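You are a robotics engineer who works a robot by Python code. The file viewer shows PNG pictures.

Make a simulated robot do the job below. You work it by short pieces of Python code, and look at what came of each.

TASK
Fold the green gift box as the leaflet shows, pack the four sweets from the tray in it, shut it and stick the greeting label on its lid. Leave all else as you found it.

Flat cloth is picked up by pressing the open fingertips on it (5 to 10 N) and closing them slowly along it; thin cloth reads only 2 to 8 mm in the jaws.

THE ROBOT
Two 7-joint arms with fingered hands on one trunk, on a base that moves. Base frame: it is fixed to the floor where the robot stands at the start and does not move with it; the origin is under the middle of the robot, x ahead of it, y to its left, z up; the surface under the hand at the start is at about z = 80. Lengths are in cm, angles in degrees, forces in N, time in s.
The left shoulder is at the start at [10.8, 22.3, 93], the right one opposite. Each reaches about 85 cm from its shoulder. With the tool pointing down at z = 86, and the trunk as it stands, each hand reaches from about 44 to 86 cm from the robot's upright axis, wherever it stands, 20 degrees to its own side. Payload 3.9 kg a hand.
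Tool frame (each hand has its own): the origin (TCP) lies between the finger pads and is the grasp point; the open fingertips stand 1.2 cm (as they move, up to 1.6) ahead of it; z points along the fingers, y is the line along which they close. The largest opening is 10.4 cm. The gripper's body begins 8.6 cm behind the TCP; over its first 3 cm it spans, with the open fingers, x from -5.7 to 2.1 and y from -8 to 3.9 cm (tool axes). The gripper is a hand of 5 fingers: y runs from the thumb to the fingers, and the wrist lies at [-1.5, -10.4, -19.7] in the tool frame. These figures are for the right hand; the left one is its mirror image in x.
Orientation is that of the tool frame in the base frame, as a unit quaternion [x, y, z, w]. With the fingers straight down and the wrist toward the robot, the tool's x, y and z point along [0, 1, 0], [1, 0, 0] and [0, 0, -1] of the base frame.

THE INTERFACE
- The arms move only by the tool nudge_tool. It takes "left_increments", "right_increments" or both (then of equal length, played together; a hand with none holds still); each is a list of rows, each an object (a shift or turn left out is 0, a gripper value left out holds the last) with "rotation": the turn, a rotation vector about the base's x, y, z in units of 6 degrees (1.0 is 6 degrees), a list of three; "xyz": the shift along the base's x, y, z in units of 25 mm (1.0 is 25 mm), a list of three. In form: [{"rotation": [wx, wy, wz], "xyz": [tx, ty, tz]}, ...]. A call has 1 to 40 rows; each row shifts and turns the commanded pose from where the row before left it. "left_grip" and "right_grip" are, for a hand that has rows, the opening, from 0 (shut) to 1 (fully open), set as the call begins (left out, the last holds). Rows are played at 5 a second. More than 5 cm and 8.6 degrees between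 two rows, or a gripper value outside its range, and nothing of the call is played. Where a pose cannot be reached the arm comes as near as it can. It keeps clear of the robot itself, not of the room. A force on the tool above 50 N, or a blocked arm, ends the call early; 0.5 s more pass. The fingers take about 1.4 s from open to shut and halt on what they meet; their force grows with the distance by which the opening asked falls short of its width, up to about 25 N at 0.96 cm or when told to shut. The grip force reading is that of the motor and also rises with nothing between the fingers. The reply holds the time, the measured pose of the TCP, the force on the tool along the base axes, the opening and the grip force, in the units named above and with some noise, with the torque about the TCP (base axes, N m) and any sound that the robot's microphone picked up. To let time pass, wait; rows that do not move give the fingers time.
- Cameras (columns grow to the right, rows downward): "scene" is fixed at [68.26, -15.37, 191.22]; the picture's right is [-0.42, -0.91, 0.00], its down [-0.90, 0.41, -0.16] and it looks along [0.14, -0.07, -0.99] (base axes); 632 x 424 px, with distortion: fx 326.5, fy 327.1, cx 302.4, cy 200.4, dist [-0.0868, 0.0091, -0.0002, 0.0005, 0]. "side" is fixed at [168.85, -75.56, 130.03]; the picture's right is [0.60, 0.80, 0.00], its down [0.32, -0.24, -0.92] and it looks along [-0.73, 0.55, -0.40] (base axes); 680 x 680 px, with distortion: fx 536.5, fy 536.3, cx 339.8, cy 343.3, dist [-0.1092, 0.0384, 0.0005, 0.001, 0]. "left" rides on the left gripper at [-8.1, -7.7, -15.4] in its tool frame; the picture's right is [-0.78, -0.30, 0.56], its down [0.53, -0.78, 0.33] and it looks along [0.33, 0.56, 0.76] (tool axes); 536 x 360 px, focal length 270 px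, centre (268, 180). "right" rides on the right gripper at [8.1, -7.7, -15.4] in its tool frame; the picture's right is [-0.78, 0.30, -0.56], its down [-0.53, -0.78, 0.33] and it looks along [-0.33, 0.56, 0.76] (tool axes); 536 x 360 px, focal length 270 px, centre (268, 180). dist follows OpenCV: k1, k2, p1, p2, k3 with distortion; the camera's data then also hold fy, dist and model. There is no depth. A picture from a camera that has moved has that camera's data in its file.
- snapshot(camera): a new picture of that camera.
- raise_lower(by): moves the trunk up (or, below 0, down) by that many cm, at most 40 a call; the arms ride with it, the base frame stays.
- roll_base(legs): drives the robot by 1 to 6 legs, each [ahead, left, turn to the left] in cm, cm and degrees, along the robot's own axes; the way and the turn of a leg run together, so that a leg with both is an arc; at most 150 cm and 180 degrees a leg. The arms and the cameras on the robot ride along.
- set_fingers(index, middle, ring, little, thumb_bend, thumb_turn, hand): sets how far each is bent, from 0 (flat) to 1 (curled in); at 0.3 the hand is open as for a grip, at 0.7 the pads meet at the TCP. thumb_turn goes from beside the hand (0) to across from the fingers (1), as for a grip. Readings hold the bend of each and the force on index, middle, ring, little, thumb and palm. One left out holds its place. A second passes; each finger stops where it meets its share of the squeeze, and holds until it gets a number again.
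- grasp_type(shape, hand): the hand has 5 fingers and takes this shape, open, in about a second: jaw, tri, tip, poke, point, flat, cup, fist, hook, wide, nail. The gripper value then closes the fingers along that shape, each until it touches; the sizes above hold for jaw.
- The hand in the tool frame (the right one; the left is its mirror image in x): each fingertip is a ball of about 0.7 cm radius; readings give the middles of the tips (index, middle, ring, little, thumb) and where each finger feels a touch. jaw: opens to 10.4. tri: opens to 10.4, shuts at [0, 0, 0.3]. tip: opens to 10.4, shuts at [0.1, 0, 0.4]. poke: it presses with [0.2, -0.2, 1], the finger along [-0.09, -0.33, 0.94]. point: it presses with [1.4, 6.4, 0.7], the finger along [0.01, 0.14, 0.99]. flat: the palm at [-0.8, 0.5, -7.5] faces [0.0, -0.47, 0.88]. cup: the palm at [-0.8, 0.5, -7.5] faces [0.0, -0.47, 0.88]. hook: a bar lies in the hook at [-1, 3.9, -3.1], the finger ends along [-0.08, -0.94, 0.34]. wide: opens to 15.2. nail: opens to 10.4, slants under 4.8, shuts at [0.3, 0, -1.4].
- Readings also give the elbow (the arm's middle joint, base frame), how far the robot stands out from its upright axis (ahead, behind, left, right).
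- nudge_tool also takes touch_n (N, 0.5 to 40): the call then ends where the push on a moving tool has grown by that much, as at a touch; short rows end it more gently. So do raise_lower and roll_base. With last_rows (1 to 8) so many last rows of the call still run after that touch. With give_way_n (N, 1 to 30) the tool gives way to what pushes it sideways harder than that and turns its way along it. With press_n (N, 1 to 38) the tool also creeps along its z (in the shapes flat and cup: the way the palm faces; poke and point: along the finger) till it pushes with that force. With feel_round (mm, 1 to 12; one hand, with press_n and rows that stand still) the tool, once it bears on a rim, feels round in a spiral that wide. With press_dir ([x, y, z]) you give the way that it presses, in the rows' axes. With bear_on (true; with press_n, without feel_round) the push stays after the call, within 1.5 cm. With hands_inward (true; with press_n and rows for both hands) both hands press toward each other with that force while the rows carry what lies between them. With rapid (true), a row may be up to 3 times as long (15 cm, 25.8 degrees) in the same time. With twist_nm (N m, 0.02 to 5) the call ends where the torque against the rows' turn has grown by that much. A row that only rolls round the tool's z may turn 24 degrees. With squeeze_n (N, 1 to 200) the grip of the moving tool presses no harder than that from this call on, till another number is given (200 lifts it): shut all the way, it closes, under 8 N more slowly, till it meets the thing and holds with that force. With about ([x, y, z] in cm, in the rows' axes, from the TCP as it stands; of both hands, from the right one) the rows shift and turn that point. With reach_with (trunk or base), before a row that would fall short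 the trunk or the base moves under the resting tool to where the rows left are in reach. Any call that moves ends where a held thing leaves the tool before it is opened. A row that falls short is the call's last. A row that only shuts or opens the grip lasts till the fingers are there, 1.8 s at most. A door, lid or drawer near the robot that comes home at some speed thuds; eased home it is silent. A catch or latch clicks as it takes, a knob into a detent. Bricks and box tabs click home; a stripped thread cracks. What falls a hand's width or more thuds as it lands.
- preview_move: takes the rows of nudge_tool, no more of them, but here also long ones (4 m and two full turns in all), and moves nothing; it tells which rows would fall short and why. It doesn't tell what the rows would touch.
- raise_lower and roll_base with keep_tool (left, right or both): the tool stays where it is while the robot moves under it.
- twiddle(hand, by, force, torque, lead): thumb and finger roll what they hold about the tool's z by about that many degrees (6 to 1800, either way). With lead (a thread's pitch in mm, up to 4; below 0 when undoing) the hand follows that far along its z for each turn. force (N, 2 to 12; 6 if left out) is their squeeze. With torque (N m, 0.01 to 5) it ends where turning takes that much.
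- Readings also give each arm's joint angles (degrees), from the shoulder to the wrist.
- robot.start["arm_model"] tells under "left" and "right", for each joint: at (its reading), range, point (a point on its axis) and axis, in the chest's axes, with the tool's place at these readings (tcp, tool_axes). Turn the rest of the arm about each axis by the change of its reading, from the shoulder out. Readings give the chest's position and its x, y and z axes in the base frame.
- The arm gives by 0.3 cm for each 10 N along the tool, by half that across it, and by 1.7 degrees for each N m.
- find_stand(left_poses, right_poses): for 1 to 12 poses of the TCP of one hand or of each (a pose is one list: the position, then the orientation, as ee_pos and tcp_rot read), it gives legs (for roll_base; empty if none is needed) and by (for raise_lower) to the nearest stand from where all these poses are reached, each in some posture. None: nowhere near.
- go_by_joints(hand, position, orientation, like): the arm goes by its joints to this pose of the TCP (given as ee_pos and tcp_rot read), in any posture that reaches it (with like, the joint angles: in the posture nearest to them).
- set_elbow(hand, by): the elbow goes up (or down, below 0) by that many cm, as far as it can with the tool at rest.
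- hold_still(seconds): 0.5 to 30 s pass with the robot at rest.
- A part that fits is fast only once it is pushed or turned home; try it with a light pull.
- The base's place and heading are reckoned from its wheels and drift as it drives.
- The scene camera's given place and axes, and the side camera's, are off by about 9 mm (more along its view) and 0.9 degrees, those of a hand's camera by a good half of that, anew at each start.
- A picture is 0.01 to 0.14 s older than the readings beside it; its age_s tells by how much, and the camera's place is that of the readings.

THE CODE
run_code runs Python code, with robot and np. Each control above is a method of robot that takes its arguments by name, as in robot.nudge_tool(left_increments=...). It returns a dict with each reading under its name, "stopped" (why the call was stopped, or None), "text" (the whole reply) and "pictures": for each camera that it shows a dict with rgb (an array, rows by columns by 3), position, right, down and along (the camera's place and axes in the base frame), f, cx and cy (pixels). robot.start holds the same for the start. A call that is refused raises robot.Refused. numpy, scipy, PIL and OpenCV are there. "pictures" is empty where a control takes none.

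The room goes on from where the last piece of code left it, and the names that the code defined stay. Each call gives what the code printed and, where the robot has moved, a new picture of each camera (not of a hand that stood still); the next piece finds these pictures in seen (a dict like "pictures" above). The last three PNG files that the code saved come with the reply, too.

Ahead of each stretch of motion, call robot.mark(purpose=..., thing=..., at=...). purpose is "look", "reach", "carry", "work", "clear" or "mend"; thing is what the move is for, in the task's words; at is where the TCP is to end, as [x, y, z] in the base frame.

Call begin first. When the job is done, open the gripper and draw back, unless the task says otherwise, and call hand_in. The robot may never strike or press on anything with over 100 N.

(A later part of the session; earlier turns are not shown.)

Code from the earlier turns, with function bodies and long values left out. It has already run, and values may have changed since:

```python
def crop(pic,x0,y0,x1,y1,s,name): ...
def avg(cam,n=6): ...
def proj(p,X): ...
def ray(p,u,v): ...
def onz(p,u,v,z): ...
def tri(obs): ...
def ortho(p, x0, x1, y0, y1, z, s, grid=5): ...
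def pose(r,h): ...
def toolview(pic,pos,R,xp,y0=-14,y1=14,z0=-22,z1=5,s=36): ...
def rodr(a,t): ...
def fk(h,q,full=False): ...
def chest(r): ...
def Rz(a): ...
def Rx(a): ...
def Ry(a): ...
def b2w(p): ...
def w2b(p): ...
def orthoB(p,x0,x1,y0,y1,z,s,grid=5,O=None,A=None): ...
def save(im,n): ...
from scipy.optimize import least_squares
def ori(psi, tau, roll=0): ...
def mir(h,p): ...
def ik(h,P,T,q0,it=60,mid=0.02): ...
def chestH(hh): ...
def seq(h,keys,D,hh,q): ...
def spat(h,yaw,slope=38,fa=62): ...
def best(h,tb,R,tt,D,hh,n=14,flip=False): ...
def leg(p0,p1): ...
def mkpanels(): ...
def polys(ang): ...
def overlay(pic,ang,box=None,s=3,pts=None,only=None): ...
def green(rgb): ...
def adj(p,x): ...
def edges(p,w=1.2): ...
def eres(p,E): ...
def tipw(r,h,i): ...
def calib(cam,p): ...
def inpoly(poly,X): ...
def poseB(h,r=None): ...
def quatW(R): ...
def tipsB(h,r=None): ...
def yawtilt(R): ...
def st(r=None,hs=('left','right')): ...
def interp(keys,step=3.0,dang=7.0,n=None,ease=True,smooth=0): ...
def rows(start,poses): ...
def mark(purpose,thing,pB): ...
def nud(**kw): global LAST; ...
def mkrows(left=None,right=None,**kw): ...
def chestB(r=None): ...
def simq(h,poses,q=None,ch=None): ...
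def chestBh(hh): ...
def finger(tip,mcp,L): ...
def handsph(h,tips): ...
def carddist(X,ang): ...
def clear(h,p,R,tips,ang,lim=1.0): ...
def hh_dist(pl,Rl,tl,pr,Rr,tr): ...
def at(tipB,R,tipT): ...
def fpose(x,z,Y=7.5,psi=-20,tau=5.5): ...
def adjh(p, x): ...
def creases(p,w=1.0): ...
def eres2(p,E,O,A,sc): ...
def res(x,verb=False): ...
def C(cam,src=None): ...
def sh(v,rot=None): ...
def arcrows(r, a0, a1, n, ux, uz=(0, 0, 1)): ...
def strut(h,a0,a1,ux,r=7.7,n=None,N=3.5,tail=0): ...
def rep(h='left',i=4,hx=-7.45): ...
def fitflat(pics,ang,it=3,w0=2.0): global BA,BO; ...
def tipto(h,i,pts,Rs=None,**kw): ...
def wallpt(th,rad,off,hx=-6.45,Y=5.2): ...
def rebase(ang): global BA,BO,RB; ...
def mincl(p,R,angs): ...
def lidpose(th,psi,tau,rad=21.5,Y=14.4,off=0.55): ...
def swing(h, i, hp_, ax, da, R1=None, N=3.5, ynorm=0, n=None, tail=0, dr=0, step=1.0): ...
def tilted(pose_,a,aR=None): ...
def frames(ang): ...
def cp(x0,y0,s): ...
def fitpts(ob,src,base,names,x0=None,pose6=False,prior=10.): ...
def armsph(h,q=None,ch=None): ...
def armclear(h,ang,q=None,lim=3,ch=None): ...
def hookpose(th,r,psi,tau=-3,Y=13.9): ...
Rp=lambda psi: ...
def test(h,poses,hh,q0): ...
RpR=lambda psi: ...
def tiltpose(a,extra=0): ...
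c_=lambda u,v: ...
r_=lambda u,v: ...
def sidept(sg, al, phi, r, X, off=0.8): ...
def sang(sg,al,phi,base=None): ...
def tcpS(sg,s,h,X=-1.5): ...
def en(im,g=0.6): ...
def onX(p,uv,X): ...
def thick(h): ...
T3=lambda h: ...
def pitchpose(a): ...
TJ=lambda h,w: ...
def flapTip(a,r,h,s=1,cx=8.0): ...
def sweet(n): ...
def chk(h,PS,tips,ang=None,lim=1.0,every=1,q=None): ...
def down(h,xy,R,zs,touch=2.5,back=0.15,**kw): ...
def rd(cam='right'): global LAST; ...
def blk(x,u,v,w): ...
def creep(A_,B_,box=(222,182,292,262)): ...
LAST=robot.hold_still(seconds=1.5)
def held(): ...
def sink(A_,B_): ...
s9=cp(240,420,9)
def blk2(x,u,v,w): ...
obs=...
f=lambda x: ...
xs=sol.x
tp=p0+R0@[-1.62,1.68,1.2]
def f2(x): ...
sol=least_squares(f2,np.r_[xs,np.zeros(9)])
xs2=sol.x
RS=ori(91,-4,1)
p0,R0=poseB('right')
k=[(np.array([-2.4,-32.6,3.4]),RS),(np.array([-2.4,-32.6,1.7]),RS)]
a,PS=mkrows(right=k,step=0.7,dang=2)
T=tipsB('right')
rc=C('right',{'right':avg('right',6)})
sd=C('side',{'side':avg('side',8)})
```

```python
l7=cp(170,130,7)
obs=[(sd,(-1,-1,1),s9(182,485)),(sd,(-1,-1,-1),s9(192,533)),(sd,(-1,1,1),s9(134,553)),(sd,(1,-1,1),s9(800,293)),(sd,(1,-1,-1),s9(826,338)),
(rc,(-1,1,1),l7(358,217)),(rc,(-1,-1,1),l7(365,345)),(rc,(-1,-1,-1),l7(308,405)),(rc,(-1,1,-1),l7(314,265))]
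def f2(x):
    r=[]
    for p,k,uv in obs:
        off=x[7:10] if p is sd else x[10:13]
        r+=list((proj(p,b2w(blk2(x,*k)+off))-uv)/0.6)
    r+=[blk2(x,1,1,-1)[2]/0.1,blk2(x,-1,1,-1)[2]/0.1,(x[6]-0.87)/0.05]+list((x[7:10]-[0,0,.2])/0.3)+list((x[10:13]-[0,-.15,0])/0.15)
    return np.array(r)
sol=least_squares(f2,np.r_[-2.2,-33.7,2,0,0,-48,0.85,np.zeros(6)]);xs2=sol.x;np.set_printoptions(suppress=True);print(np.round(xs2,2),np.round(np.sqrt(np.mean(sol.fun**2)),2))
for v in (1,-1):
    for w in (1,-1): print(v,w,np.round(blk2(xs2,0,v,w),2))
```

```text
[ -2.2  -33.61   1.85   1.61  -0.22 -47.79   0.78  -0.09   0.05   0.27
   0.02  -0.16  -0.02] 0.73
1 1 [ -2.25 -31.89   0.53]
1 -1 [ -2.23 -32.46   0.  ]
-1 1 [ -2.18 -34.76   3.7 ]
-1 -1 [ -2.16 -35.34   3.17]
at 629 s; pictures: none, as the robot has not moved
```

```python
RF=ori(91.5,25,1)
kf=at((-2.3,-33.6,3.15),RF,[0,0,0.35])
a,PS=mkrows(right=[kf],step=0.7,dang=5)
TT=np.array(LAST['right_fingertips'])
for p,R in PS['right']: print(np.round((p+TT@R.T)[[0,1,2,4]][:,1:],2).tolist())
chk('right',PS['right'],TT,lim=0.3,every=3)
mark('mend','sesame brittle sweet',kf[0])
nud(**a);st(hs=('right',));print(np.round(tipsB('right'),2))
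rc=C('right',{'right':avg('right',6)});sd=C('side',{'side':avg('side',8)})
cs=[b2w(blk2(xs2,u,v,w)) for u in(1,-1) for v in(1,-1) for w in(1,-1)]
save(overlay(sd,None,(240,420,360,510),9,pts=cs),'a.png')
save(overlay(rc,None,(170,130,330,290),7,pts=cs),'b.png')
```

```text
[[-31.38, 1.35], [-31.36, 1.35], [-31.27, 1.7], [-38.46, 1.61]]
[[-31.14, 1.95], [-31.12, 1.94], [-31.06, 2.3], [-38.22, 1.61]]
[[-30.93, 2.54], [-30.9, 2.54], [-30.87, 2.89], [-37.95, 1.61]]
[[-30.74, 3.14], [-30.72, 3.13], [-30.71, 3.48], [-37.66, 1.62]]
[[-30.58, 3.73], [-30.55, 3.72], [-30.58, 4.07], [-37.35, 1.64]]
[[-30.44, 4.32], [-30.41, 4.31], [-30.47, 4.65], [-37.01, 1.67]]
[[-30.38, 4.62], [-30.35, 4.6], [-30.42, 4.94], [-36.84, 1.69]]
0 [ -2.3 -34.9   1.8] ([70, 62, -62, 81, 112, -85, -78], 0.0, 0) [] []
3 [ -2.3 -34.3   2.7] ([65, 61, -55, 73, 124, -88, -86], 0.0, 0) [] []
6 [ -2.3 -33.7   3.5] ([58, 58, -46, 66, 131, -93, -90], 0.0, 0) [] []
t 630.7 stopped: None
  right tcp [ -2.41 -33.77   3.43] ori [91.3, 24.8, 1.1] F [-0.4 -0.5  0.1] w 5.62 ff [0.0, 0.1, 0.1, 0.0, 0.0, 0.0] idx [ -3.1  -30.44   4.62] th [ -2.44 -36.86   1.66] q [63, 61, -56, 67, 136, -90, -93]
  * ["right joints allow a turn about the tool's z of: [250.0, -80.0]"]
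[[ -3.1  -30.44   4.62]
 [ -1.39 -30.4    4.55]
 [  0.35 -30.44   4.88]
 [  1.72 -30.81   5.98]
 [ -2.44 -36.86   1.66]]
at 631 s; pictures: scene, right, side, a.png, b.png
```

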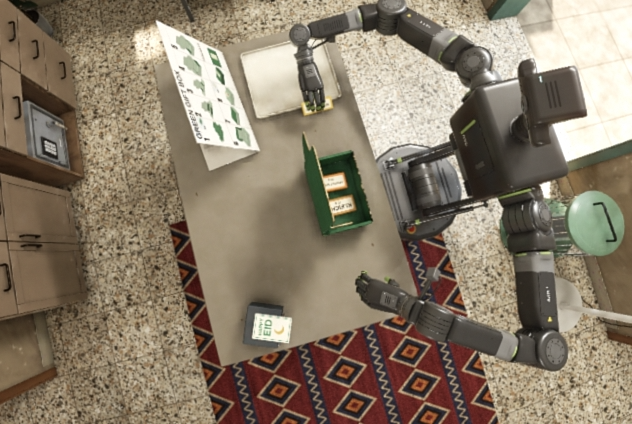

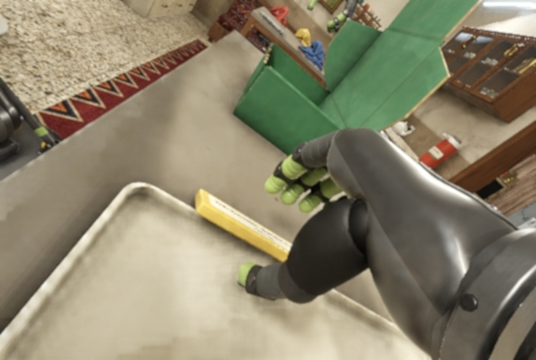

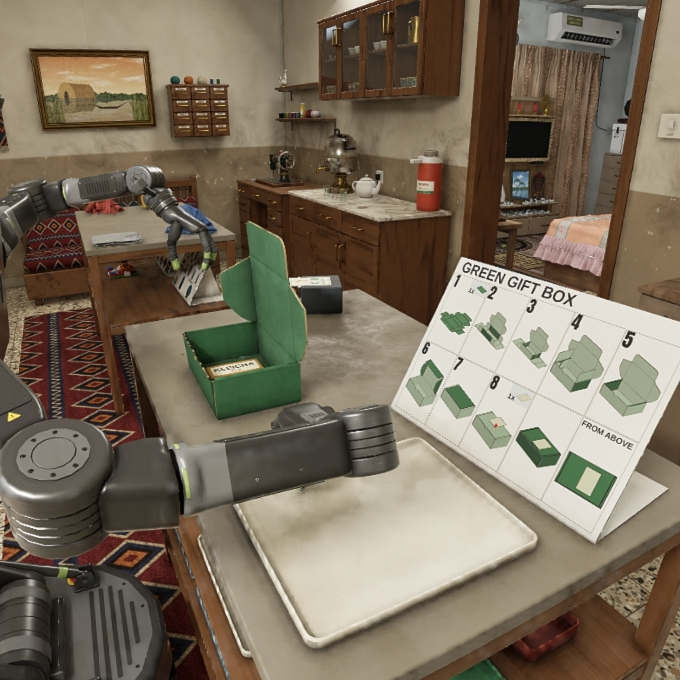

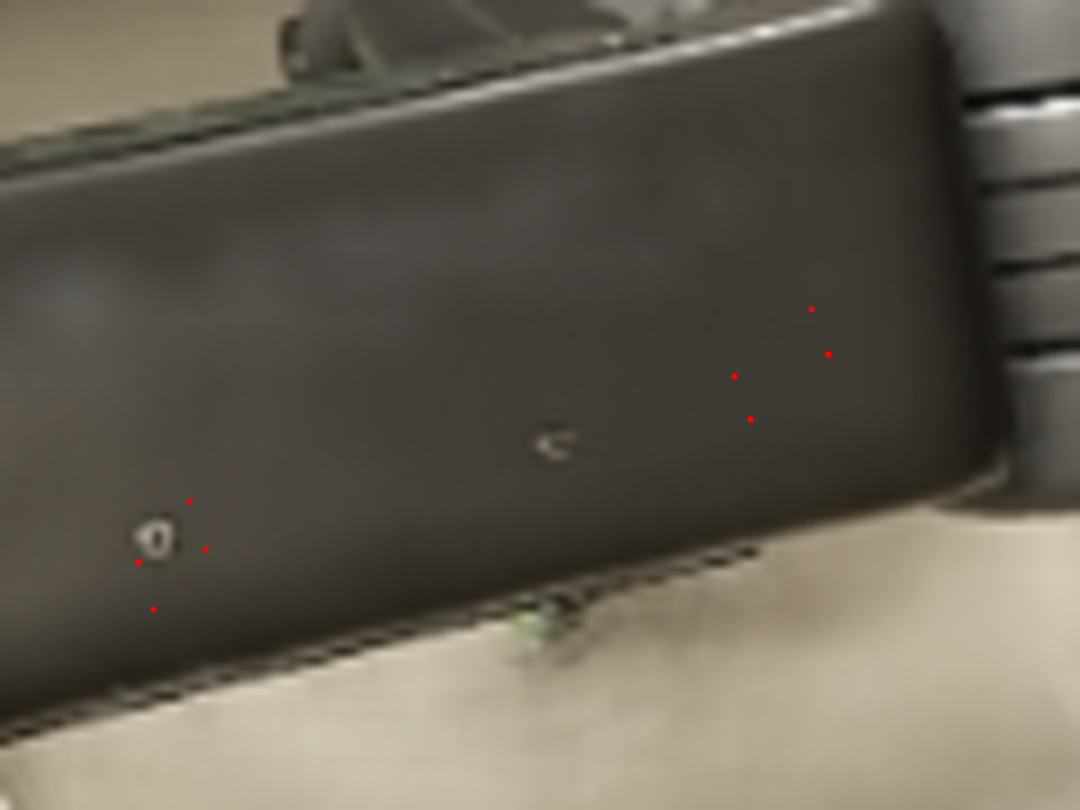

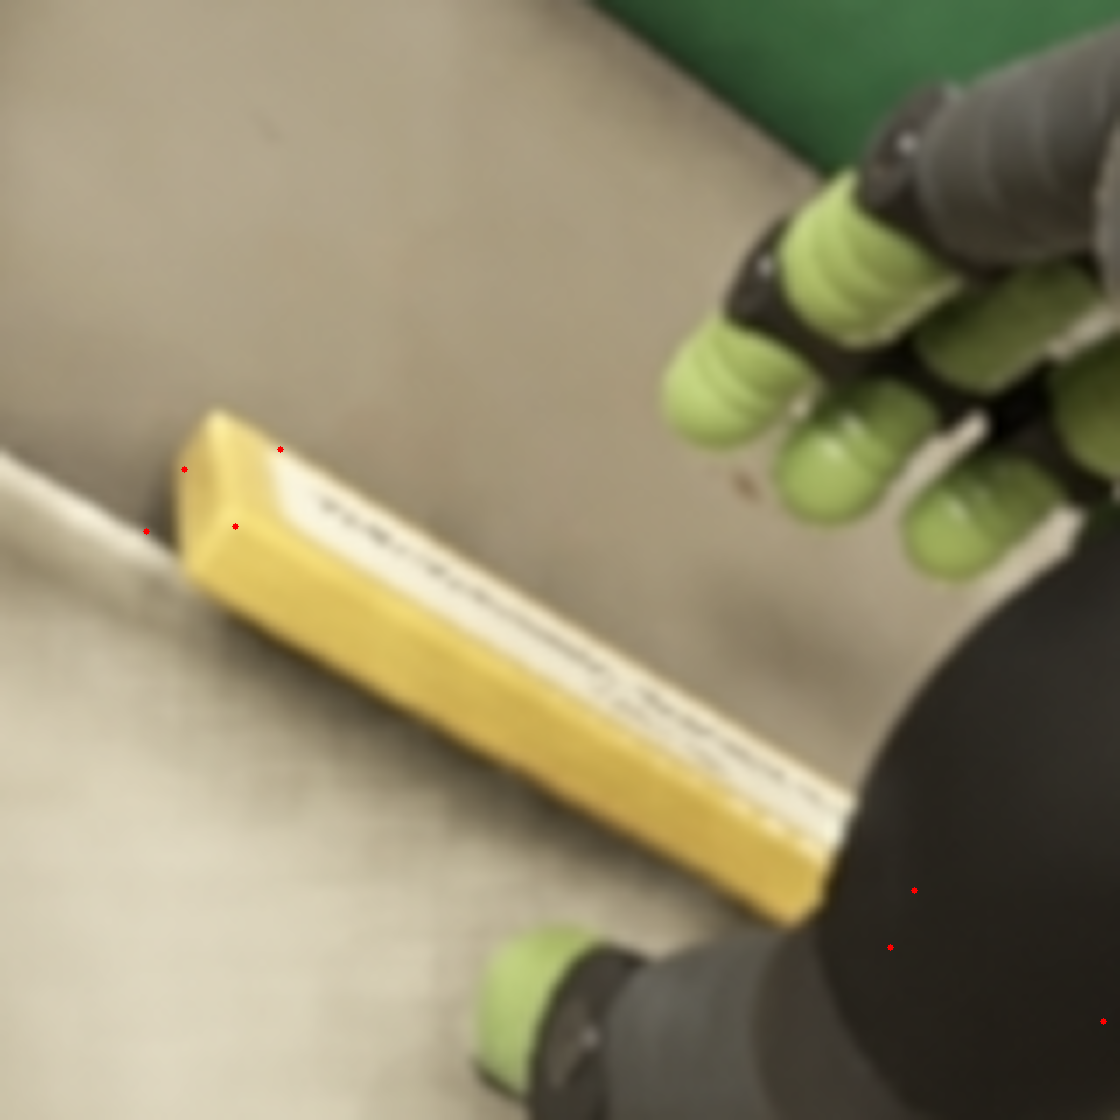

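```python
obs=[(rc,(-1,1,1),l7(218,406)),(rc,(-1,-1,1),l7(230,522)),(rc,(-1,-1,-1),l7(186,575)),(rc,(-1,1,-1),l7(176,455)),(rc,(1,-1,-1),l7(795,928))]
sol=least_squares(f2,np.r_[-2.2,-33,1.4,0,0,-28,0.85,np.zeros(6)]);xs2=sol.x;print(np.round(xs2,2),np.round(np.sqrt(np.mean(sol.fun**2)),2))
for v in (1,-1):
    for w in (1,-1): print(v,w,np.round(blk2(xs2,0,v,w),2))
```

```text
[ -1.69 -28.88   0.58   6.57   3.68 -19.69   0.85   0.     0.     0.2
  -0.    -0.15  -2.43] 5.13
1 1 [ -1.96 -26.74   0.26]
1 -1 [ -1.98 -27.03  -0.54]
-1 1 [ -1.4  -30.73   1.7 ]
-1 -1 [ -1.42 -31.03   0.9 ]
at 631 s; pictures: none, as the robot has not moved
```

```python
obs=obs[:4]
def f3(x):
    a_=proj(rc,b2w(blk2(x,-1,-1,-1)+x[10:13]));b_=proj(rc,b2w(blk2(x,1,-1,-1)+x[10:13]));d=(b_-a_)/np.linalg.norm(b_-a_);v=np.array(l7(795,928))-a_
    return np.r_[f2(x),(d[0]*v[1]-d[1]*v[0])/0.6]
sol=least_squares(f3,np.r_[-2.2,-33,1.4,0,0,-28,0.85,np.zeros(6)]);xs2=sol.x;print(np.round(xs2,2),np.round(np.sqrt(np.mean(sol.fun**2)),2))
for v in (1,-1):
    for w in (1,-1): print(v,w,np.round(blk2(xs2,0,v,w),2))
```

```text
[ -2.17 -32.72   1.3    1.82   0.59 -26.95   0.76  -0.     0.     0.2
   0.    -0.15  -0.05] 0.84
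1 1 [ -2.24 -30.64   0.67]
1 -1 [ -2.24 -30.98  -0.01]
-1 1 [ -2.1  -34.45   2.61]
-1 -1 [ -2.1  -34.8    1.93]
at 631 s; pictures: none, as the robot has not moved
```

```python
RS=ori(91.5,-7,1);TT=np.array(LAST['right_fingertips']);tm=(TT[0]+TT[1])/2
k=[at((-2.2,-29.7,2.6),ori(91.5,6,1),tm),at((-2.2,-29.5,1.1),RS,tm),at((-2.2,-30.1,1.08),RS,tm)]
a,PS=mkrows(right=k,step=0.6,dang=5.5)
print([np.round((p+TT@R.T)[4][1:],1).tolist() for p,R in PS['right']])
mark('mend','sesame brittle sweet',[-2.2,-34.5,1.7])
nud(**a);st(hs=('right',));print(np.round(tipsB('right')[:,1:],2).tolist())
nud(right_increments=[{}],right_grip=2.9/10.4);st(hs=('right',));print(np.round(tipsB('right')[:,1:],2).tolist())
T=tipsB('right');dy=-32.15-T[:2,1].mean();dz=1.1-T[:2,2].min();p0,R0=poseB('right');print(dy,dz)
if abs(dy)<1.3:
    nud(right_increments=rows((p0,R0),[(p0+[0,dy*f_,dz],R0) for f_ in np.linspace(0,1,6)[1:]]));st(hs=('right',));print(np.round(tipsB('right')[:,1:],2).tolist())
rc=C('right',{'right':avg('right',6)});sd=C('side',{'side':avg('side',8)})
save(overlay(sd,None,(240,420,360,510),9),'a.png')
save(overlay(rc,None,(170,130,330,290),7),'b.png')
```

```text
[[-36.9, 1.7], [-36.9, 1.7], [-36.8, 1.8], [-36.7, 1.9], [-36.7, 1.9], [-36.6, 2.0], [-36.8, 2.0], [-37.1, 2.0]]
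t 632.7 stopped: None
  right tcp [ -2.27 -33.5    1.85] ori [92.0, -6.9, 1.3] F [-0.6  0.4 -0.4] w 5.62 ff [0.1, 0.0, 0.0, 0.1, 0.0, 0.1] idx [ -3.04 -30.06   1.11] th [ -2.22 -37.06   1.97] q [72, 61, -64, 85, 107, -84, -73]
  * ["right joints allow a turn about the tool's z of: [210.0, -120.0]"]
[[-30.06, 1.11], [-30.02, 1.04], [-29.84, 1.36], [-29.54, 2.48], [-37.06, 1.97]]
t 633.9 stopped: None
  right tcp [ -2.28 -33.47   1.87] ori [92.0, -6.9, 1.3] F [ 0.5  1.8 -0.2] w 3.67 ff [0.0, 0.6, 0.0, 0.1, 0.0, 0.0] idx [ -3.02 -30.84   1.15] th [ -2.26 -36.1    1.91] q [72, 61, -64, 85, 107, -84, -73]
  * ['left_mean force: [-0.1, 0.01, 0.01]', 'right_mean force: [-0.08, -0.2, 0.1]', 'right_touch: [-, [-1.03, 2.11, 0.85], -, -, -]', "right joints allow a turn about the tool's z of: [210.0, -120.0]"]
[[-30.84, 1.15], [-30.96, 1.13], [-31.03, 1.5], [-30.56, 2.65], [-36.1, 1.91]]
-1.2523550769562597 -0.031210254183103192
t 635.3 stopped: stopped in row 5 (right hand): the held thing left the tool; the commanded pose is now the measured one
  right tcp [ -2.28 -34.22   1.97] ori [91.8, -6.9, 1.3] F [0.  0.4 0.6] w 2.92 ff [0.0, 0.0, 0.0, 0.1, 0.1, 0.0] idx [ -2.95 -32.2    1.34] th [ -2.18 -36.55   1.94] q [72, 61, -63, 84, 107, -85, -74]
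  * ["right joints allow a turn about the tool's z of: [210.0, -110.0]", 'stopped in row 5 (right hand): the held thing left the tool; the commanded pose is now the measured one']
[[-32.2, 1.34], [-32.04, 1.26], [-31.89, 1.64], [-31.54, 2.8], [-36.55, 1.94]]
at 635 s; pictures: scene, right, side, a.png, b.png
```

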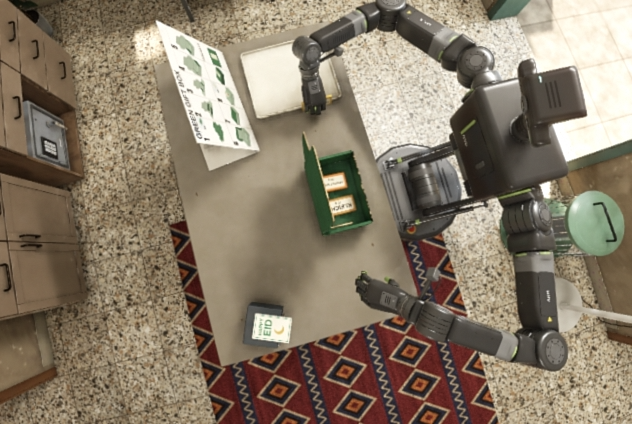

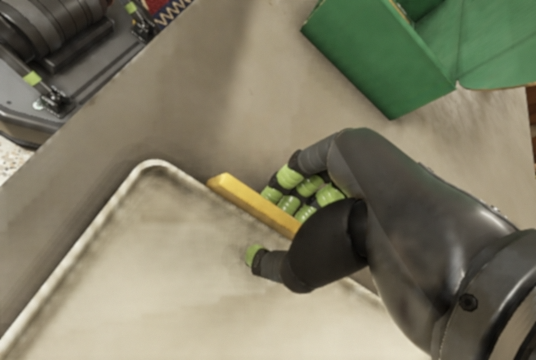

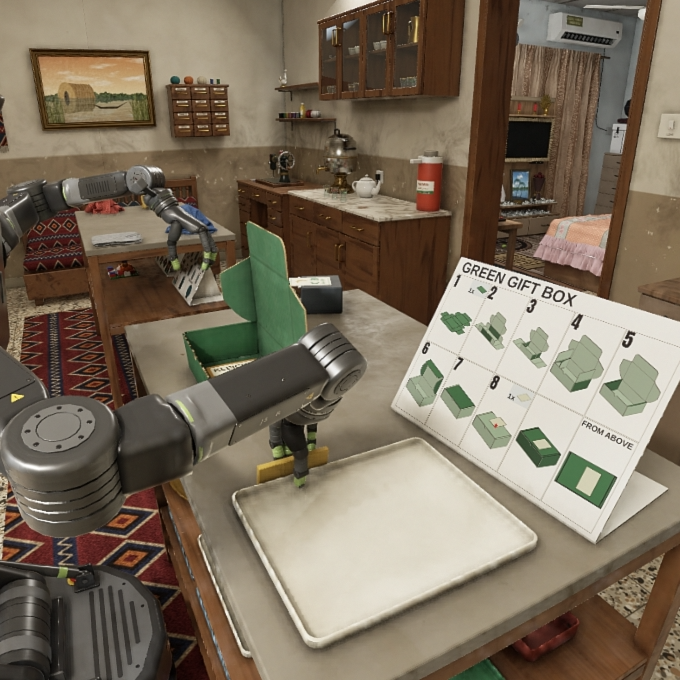

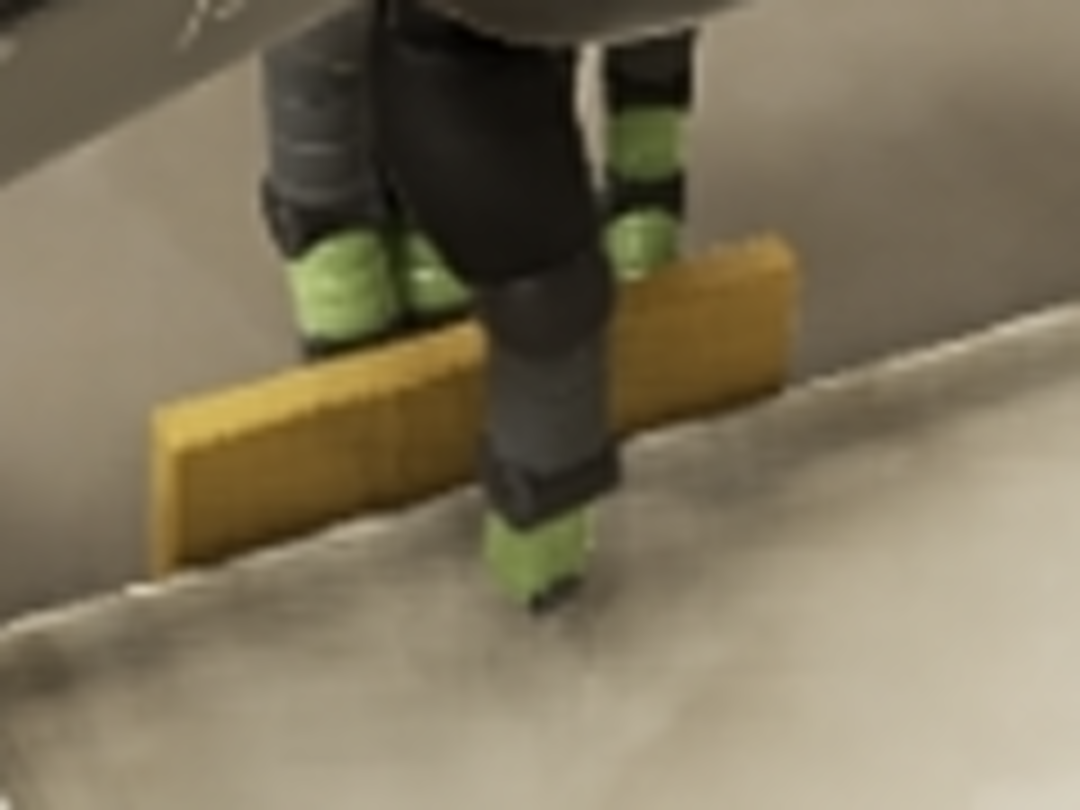

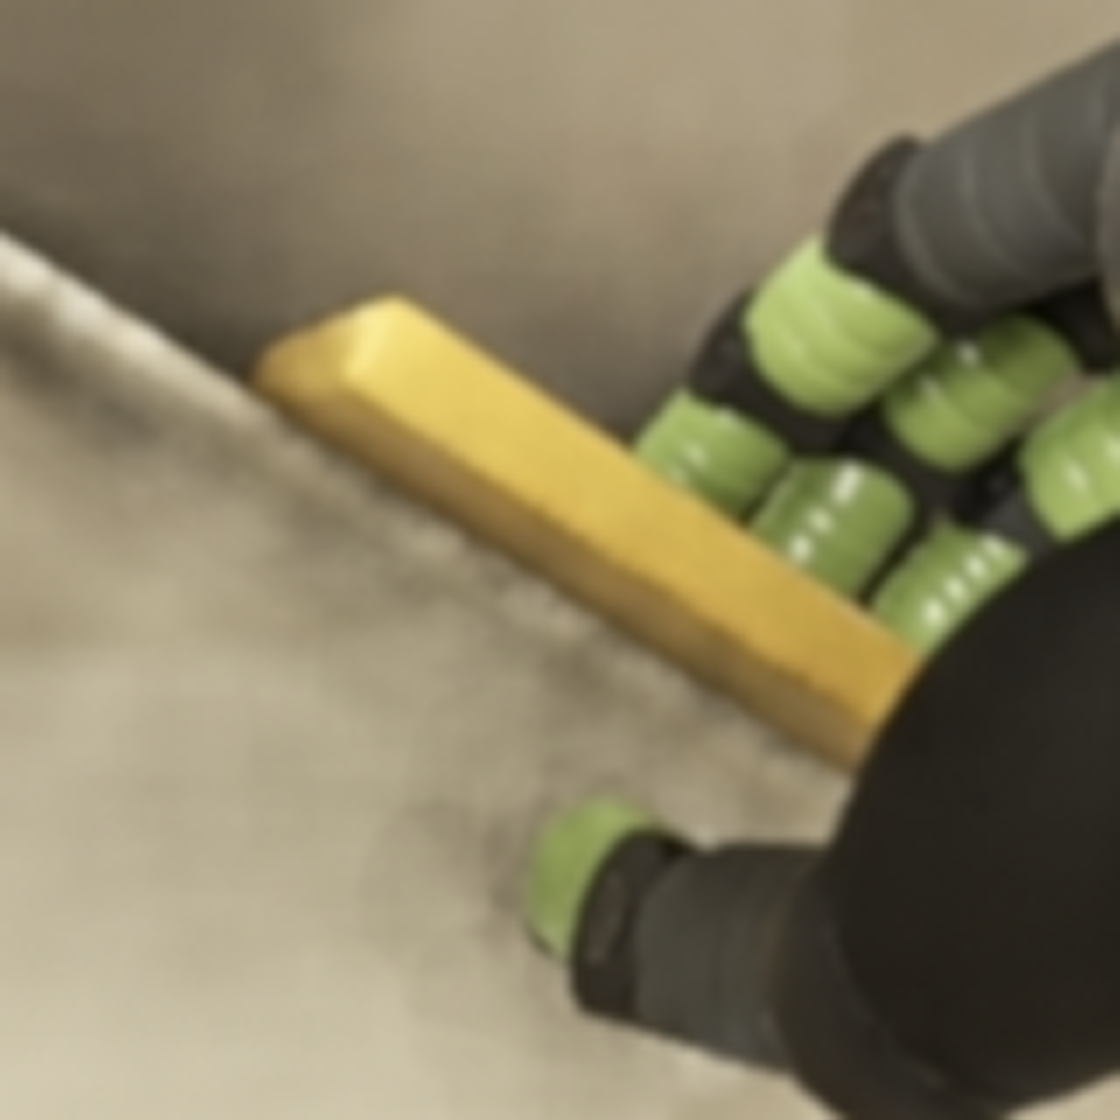

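```python
obs=[(rc,(-1,-1,1),l7(398,292)),(rc,(-1,-1,-1),l7(345,378)),(sd,(-1,-1,1),s9(152,412)),(sd,(-1,-1,-1),s9(174,458)),(sd,(1,-1,1),s9(778,230)),(sd,(1,-1,-1),s9(798,265))]
def f4(x):
    a_=proj(rc,b2w(blk2(x,-1,-1,1)+x[10:13]));b_=proj(rc,b2w(blk2(x,1,-1,1)+x[10:13]));d=(b_-a_)/np.linalg.norm(b_-a_);v=np.array(l7(920,658))-a_
    return np.r_[f2(x),(d[0]*v[1]-d[1]*v[0])/0.6,(x[5]+90)/1]
sol=least_squares(f4,np.r_[-2.2,-33.4,2.14,0,0,-90,0.85,np.zeros(6)]);xs2=sol.x;print(np.round(xs2,2),np.round(np.sqrt(np.mean(sol.fun**2)),2))
RF=ori(90+xs2[3],0,2);p0,R0=poseB('right')
k=[(p0+[0,0.1,0.9],ori(91.5,-5,1.5)),at((xs2[0]-0.1,xs2[1],3.0),RF,[0,-0.05,0.35])]
a,PS=mkrows(right=k,step=0.5,dang=2.5)
if abs(xs2[1]+33.45)<0.4:
    mark('mend','sesame brittle sweet',k[-1][0])
    nud(**a);st(hs=('right',));print(np.round(tipsB('right')[:,1:],2).tolist())
    nud(right_increments=[{}],right_grip=0,squeeze_n=6);st(hs=('right',))
    rc=C('right',{'right':avg('right',3)});sd=C('side',{'side':avg('side',4)})
    save(overlay(sd,None,(240,420,360,510),9),'a.png')
    save(overlay(rc,None,(170,130,330,290),7),'b.png')
```

```text
[ -2.23 -34.16   2.14   0.11  -0.58 -89.68   0.9   -0.04   0.1    0.22
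   0.01  -0.17  -0.01] 0.6
at 635 s; pictures: none, as the robot has not moved
```

```python
def lin(x,p,k1,k2,uv):
    off=x[7:10] if p is sd else x[10:13]
    a_=proj(p,b2w(blk2(x,*k1)+off));b_=proj(p,b2w(blk2(x,*k2)+off));d=(b_-a_)/np.linalg.norm(b_-a_);v=np.array(uv)-a_;return (d[0]*v[1]-d[1]*v[0])/0.6
def f5(x): return np.r_[f2(x),lin(x,rc,(-1,-1,1),(1,-1,1),l7(920,658)),lin(x,sd,(-1,-1,-1),(-1,1,-1),s9(172,570)),lin(x,sd,(-1,-1,1),(-1,1,1),s9(150,575)),lin(x,sd,(1,-1,-1),(1,1,-1),s9(790,385)),lin(x,rc,(-1,-1,1),(-1,1,1),l7(262,348)),lin(x,rc,(-1,-1,-1),(-1,1,-1),l7(256,388))]
sol=least_squares(f5,np.r_[-2.2,-33.4,2.14,0,0,-80,0.85,np.zeros(6)]);xs2=sol.x;print(np.round(xs2,2),np.round(np.sqrt(np.mean(sol.fun**2)),2))
for v in (1,-1):
    for w in (1,-1): print(v,w,np.round(blk2(xs2,0,v,w),2))
cs=[b2w(blk2(xs2,u,v,w)) for u in(1,-1) for v in(1,-1) for w in(1,-1)]
save(overlay(rc,None,(170,130,330,290),7,pts=cs),'b.png')
```

```text
[ -2.2  -33.63   2.17  -0.22  -0.9  -75.8    0.85  -0.03   0.11   0.23
   0.01  -0.18  -0.03] 0.6
1 1 [ -2.17 -32.69   0.2 ]
1 -1 [ -2.17 -33.52  -0.01]
-1 1 [ -2.24 -33.74   4.35]
-1 -1 [ -2.24 -34.57   4.14]
at 635 s; pictures: b.png
```

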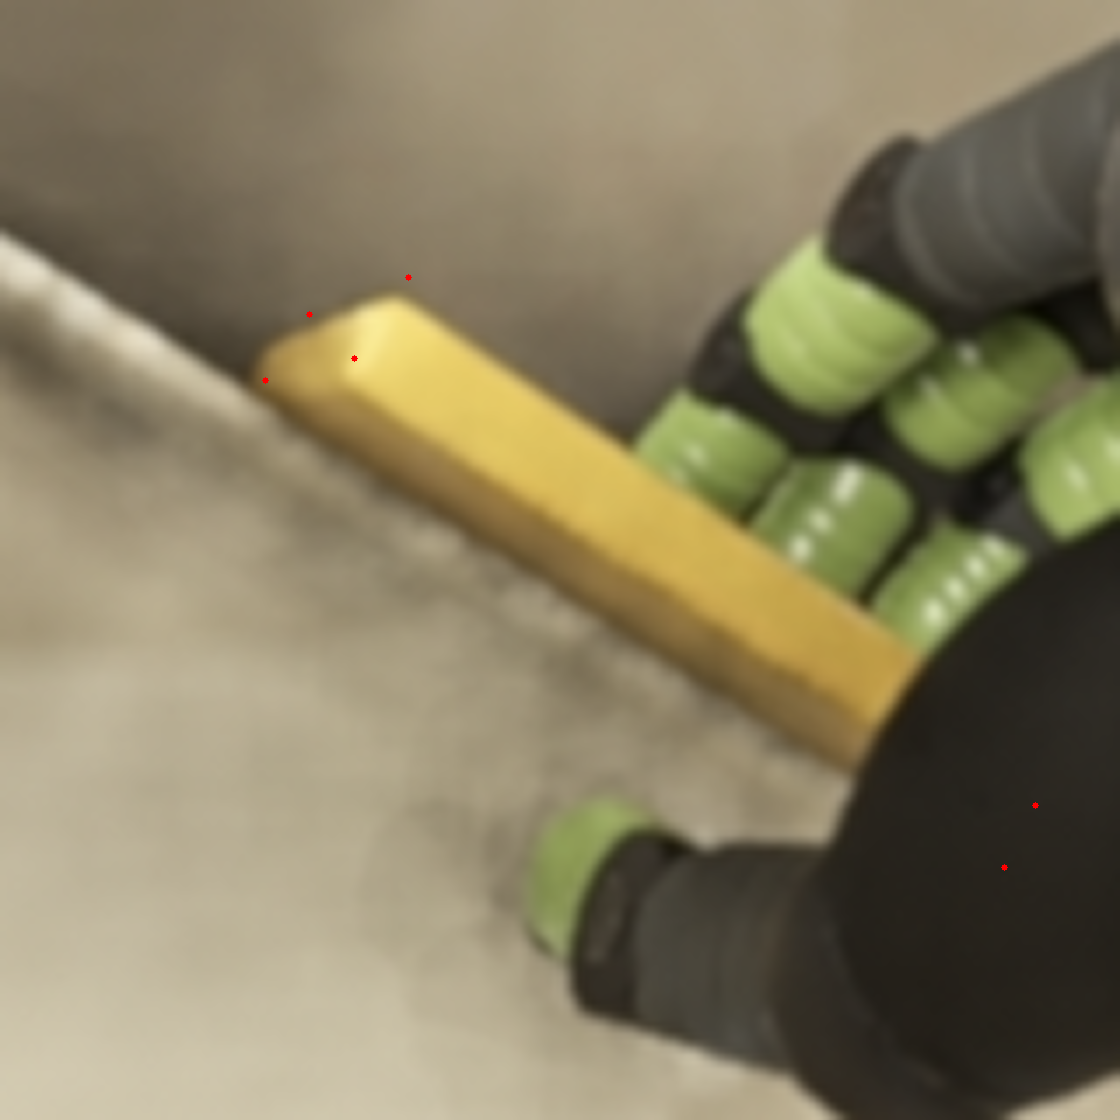

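```python
RF=ori(90.5,7,2);p0,R0=poseB('right')
k=[(p0+[0,0.05,0.8],ori(91.5,-3,1.5)),at((-2.35,-33.75,2.95),RF,[0,-0.05,0.35])]
a,PS=mkrows(right=k,step=0.5,dang=4)
TT=np.array(LAST['right_fingertips']);print([np.round((p+TT@R.T)[[1,4]][:,1:],1).tolist() for p,R in PS['right']])
mark('mend','sesame brittle sweet',k[-1][0])
nud(**a);st(hs=('right',));print(np.round(tipsB('right')[:,1:],2).tolist())
nud(right_increments=[{}],right_grip=0,squeeze_n=7);st(hs=('right',))
rc=C('right',{'right':avg('right',3)});sd=C('side',{'side':avg('side',4)})
save(overlay(sd,None,(240,420,360,510),9),'a.png')
save(overlay(rc,None,(170,130,330,290),7),'b.png')
```

```text
[[[-32.0, 1.5], [-36.5, 2.1]], [[-32.0, 2.0], [-36.5, 2.4]], [[-31.9, 2.4], [-36.4, 2.6]], [[-31.7, 2.7], [-36.2, 2.6]], [[-31.6, 3.0], [-36.1, 2.7]], [[-31.5, 3.1], [-36.0, 2.7]]]
t 637.0 stopped: None
  right tcp [ -2.47 -33.48   3.22] ori [90.5, 7.0, 1.9] F [ 0.4 -0.2  0.8] w 2.93 ff [0.0, 0.1, 0.1, 0.1, 0.1, 0.0] idx [ -3.07 -31.35   3.07] th [ -2.45 -35.74   2.63] q [68, 62, -58, 78, 120, -85, -80]
  * ["right joints allow a turn about the tool's z of: [230.0, -100.0]"]
[[-31.35, 3.07], [-31.23, 3.04], [-31.22, 3.4], [-31.19, 4.59], [-35.74, 2.63]]
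t 638.6 stopped: None
  right tcp [ -2.47 -33.44   3.26] ori [90.5, 7.1, 1.9] F [-0.7  1.2  1. ] w 0.17 ff [4.5, 0.6, 2.1, 1.3, 7.1, 0.0] idx [ -3.16 -32.81   2.82] th [ -2.48 -34.86   2.71] q [68, 62, -58, 78, 120, -85, -80]
  * ['left_mean force: [-0.11, -0.19, -0.04]', 'right_mean force: [-0.32, 0.02, 0.68]', 'right_touch: [[0.57, 0.08, 0.63], [-1.08, 0.14, 0.49], [-2.83, 0.07, 0.17], [-4.3, -0.11, -1.11], [-0.01, -0.83, 0.34]]', "right joints allow a turn about the tool's z of: [230.0, -100.0]"]
at 639 s; pictures: scene, right, side, a.png, b.png
```

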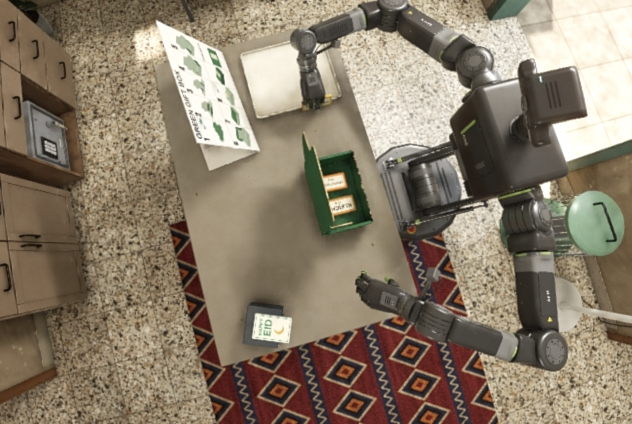

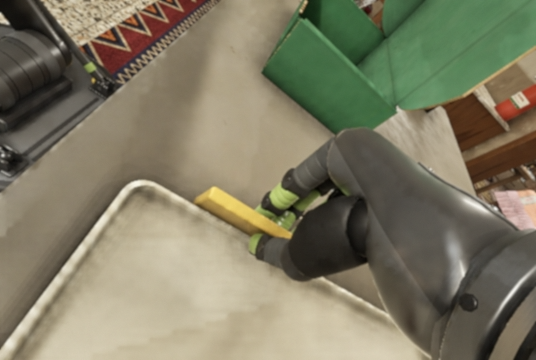

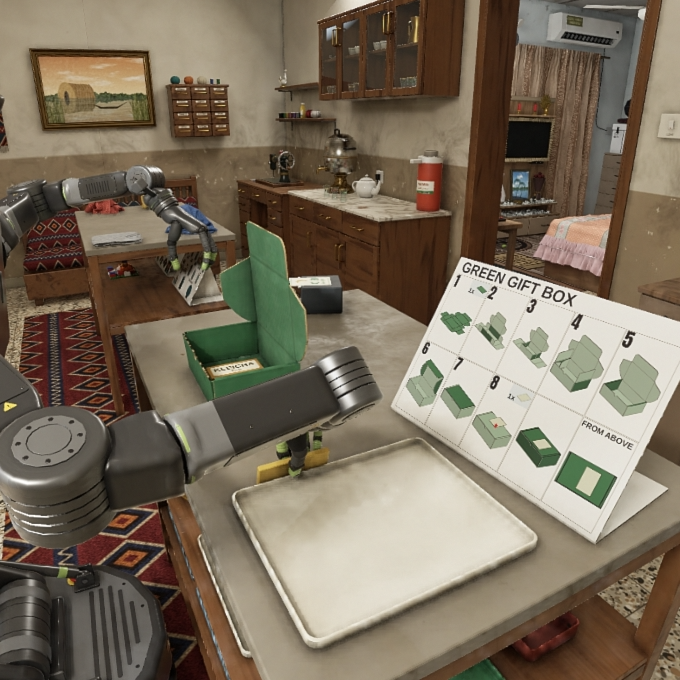

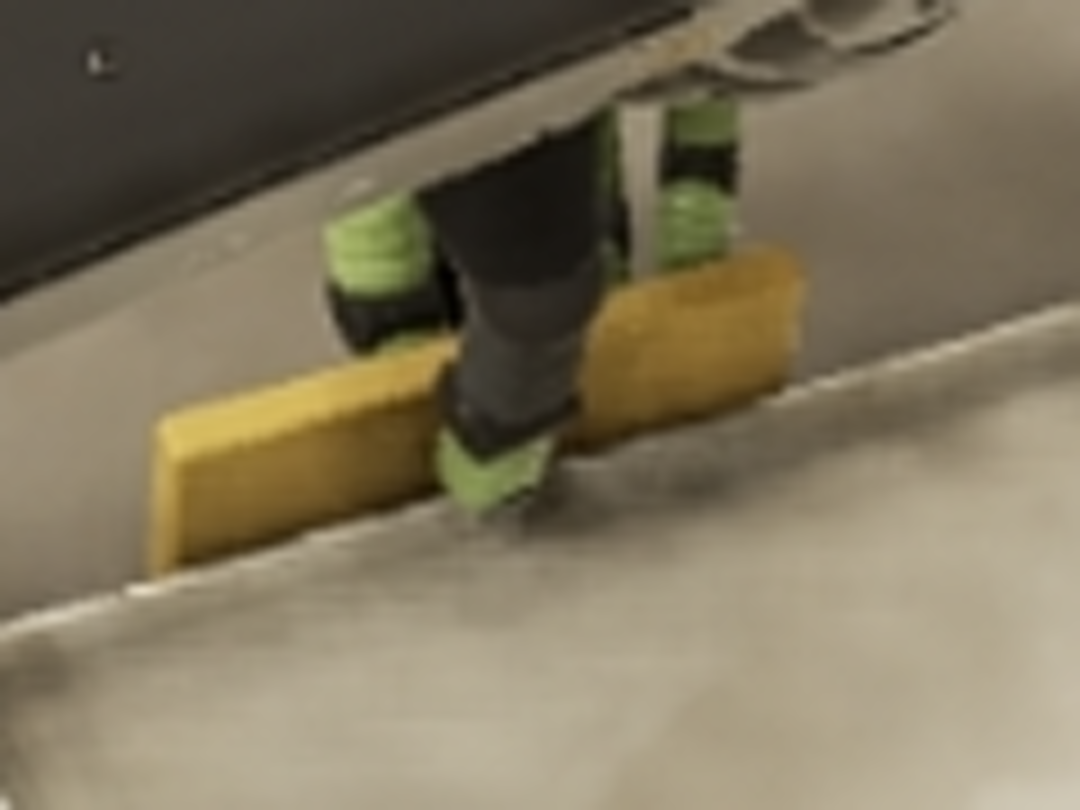

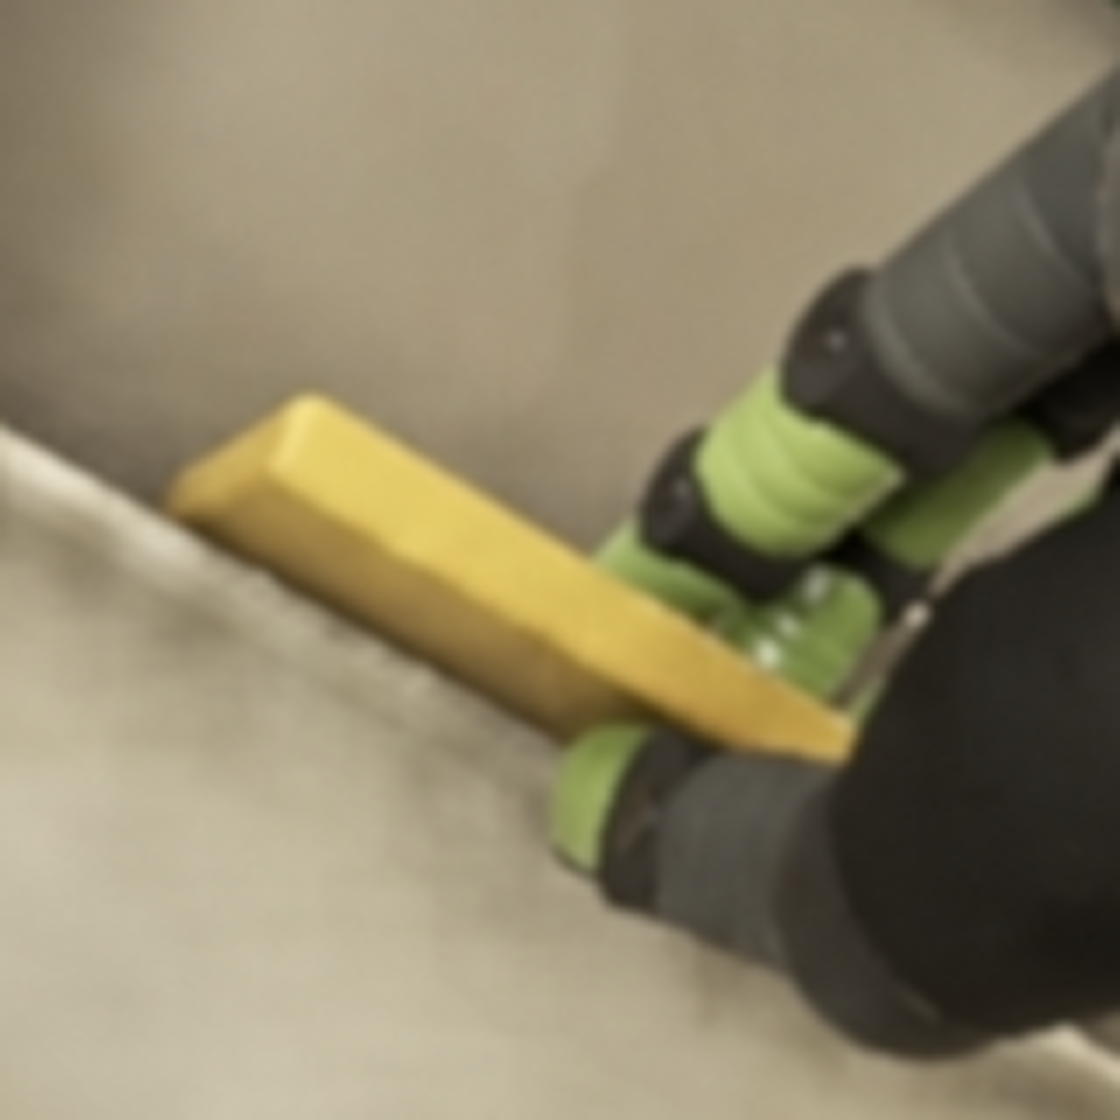

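```python
p0,R0=poseB('right')
k2=[(p0+[0,0.5,0.8],R0),(np.array([-2.3,-27,7]),ori(89,10,1)),(np.array([-2,-18,12.4]),ori(88,12,0))]
a,PS=mkrows(right=k2,step=1.0,dang=2.6,smooth=1)
mark('carry','sesame brittle sweet',[0,3.7,4.5])
nud(**a,right_grip=0,squeeze_n=11);st(hs=('right',))
rc=C('right',{'right':avg('right',3)});sd=C('side',{'side':avg('side',4)})
save(overlay(sd,None,(190,310,320,420),8),'a.png')
save(overlay(rc,None,(170,130,330,290),7),'b.png')
```

```text
t 643.0 stopped: None
  right tcp [ -1.96 -18.08  12.27] ori [88.0, 11.7, 0.2] F [ 0.4 -0.2 -0.5] w 0.14 ff [8.0, 0.8, 1.3, 0.9, 11.0, 0.0] idx [ -2.61 -17.39  11.86] th [ -2.02 -19.3   11.7 ] q [77, 55, -59, 96, 118, -74, -53]
  * ['right_touch: [[0.59, 0.25, 0.5], [-1.11, 0.12, 0.44], [-2.7, -0.08, 0.08], [-4.17, -0.16, -1.27], [0.02, -0.82, 0.29]]', "right joints allow a turn about the tool's z of: [200.0, -130.0]"]
at 643 s; pictures: scene, right, side, a.png, b.png
```

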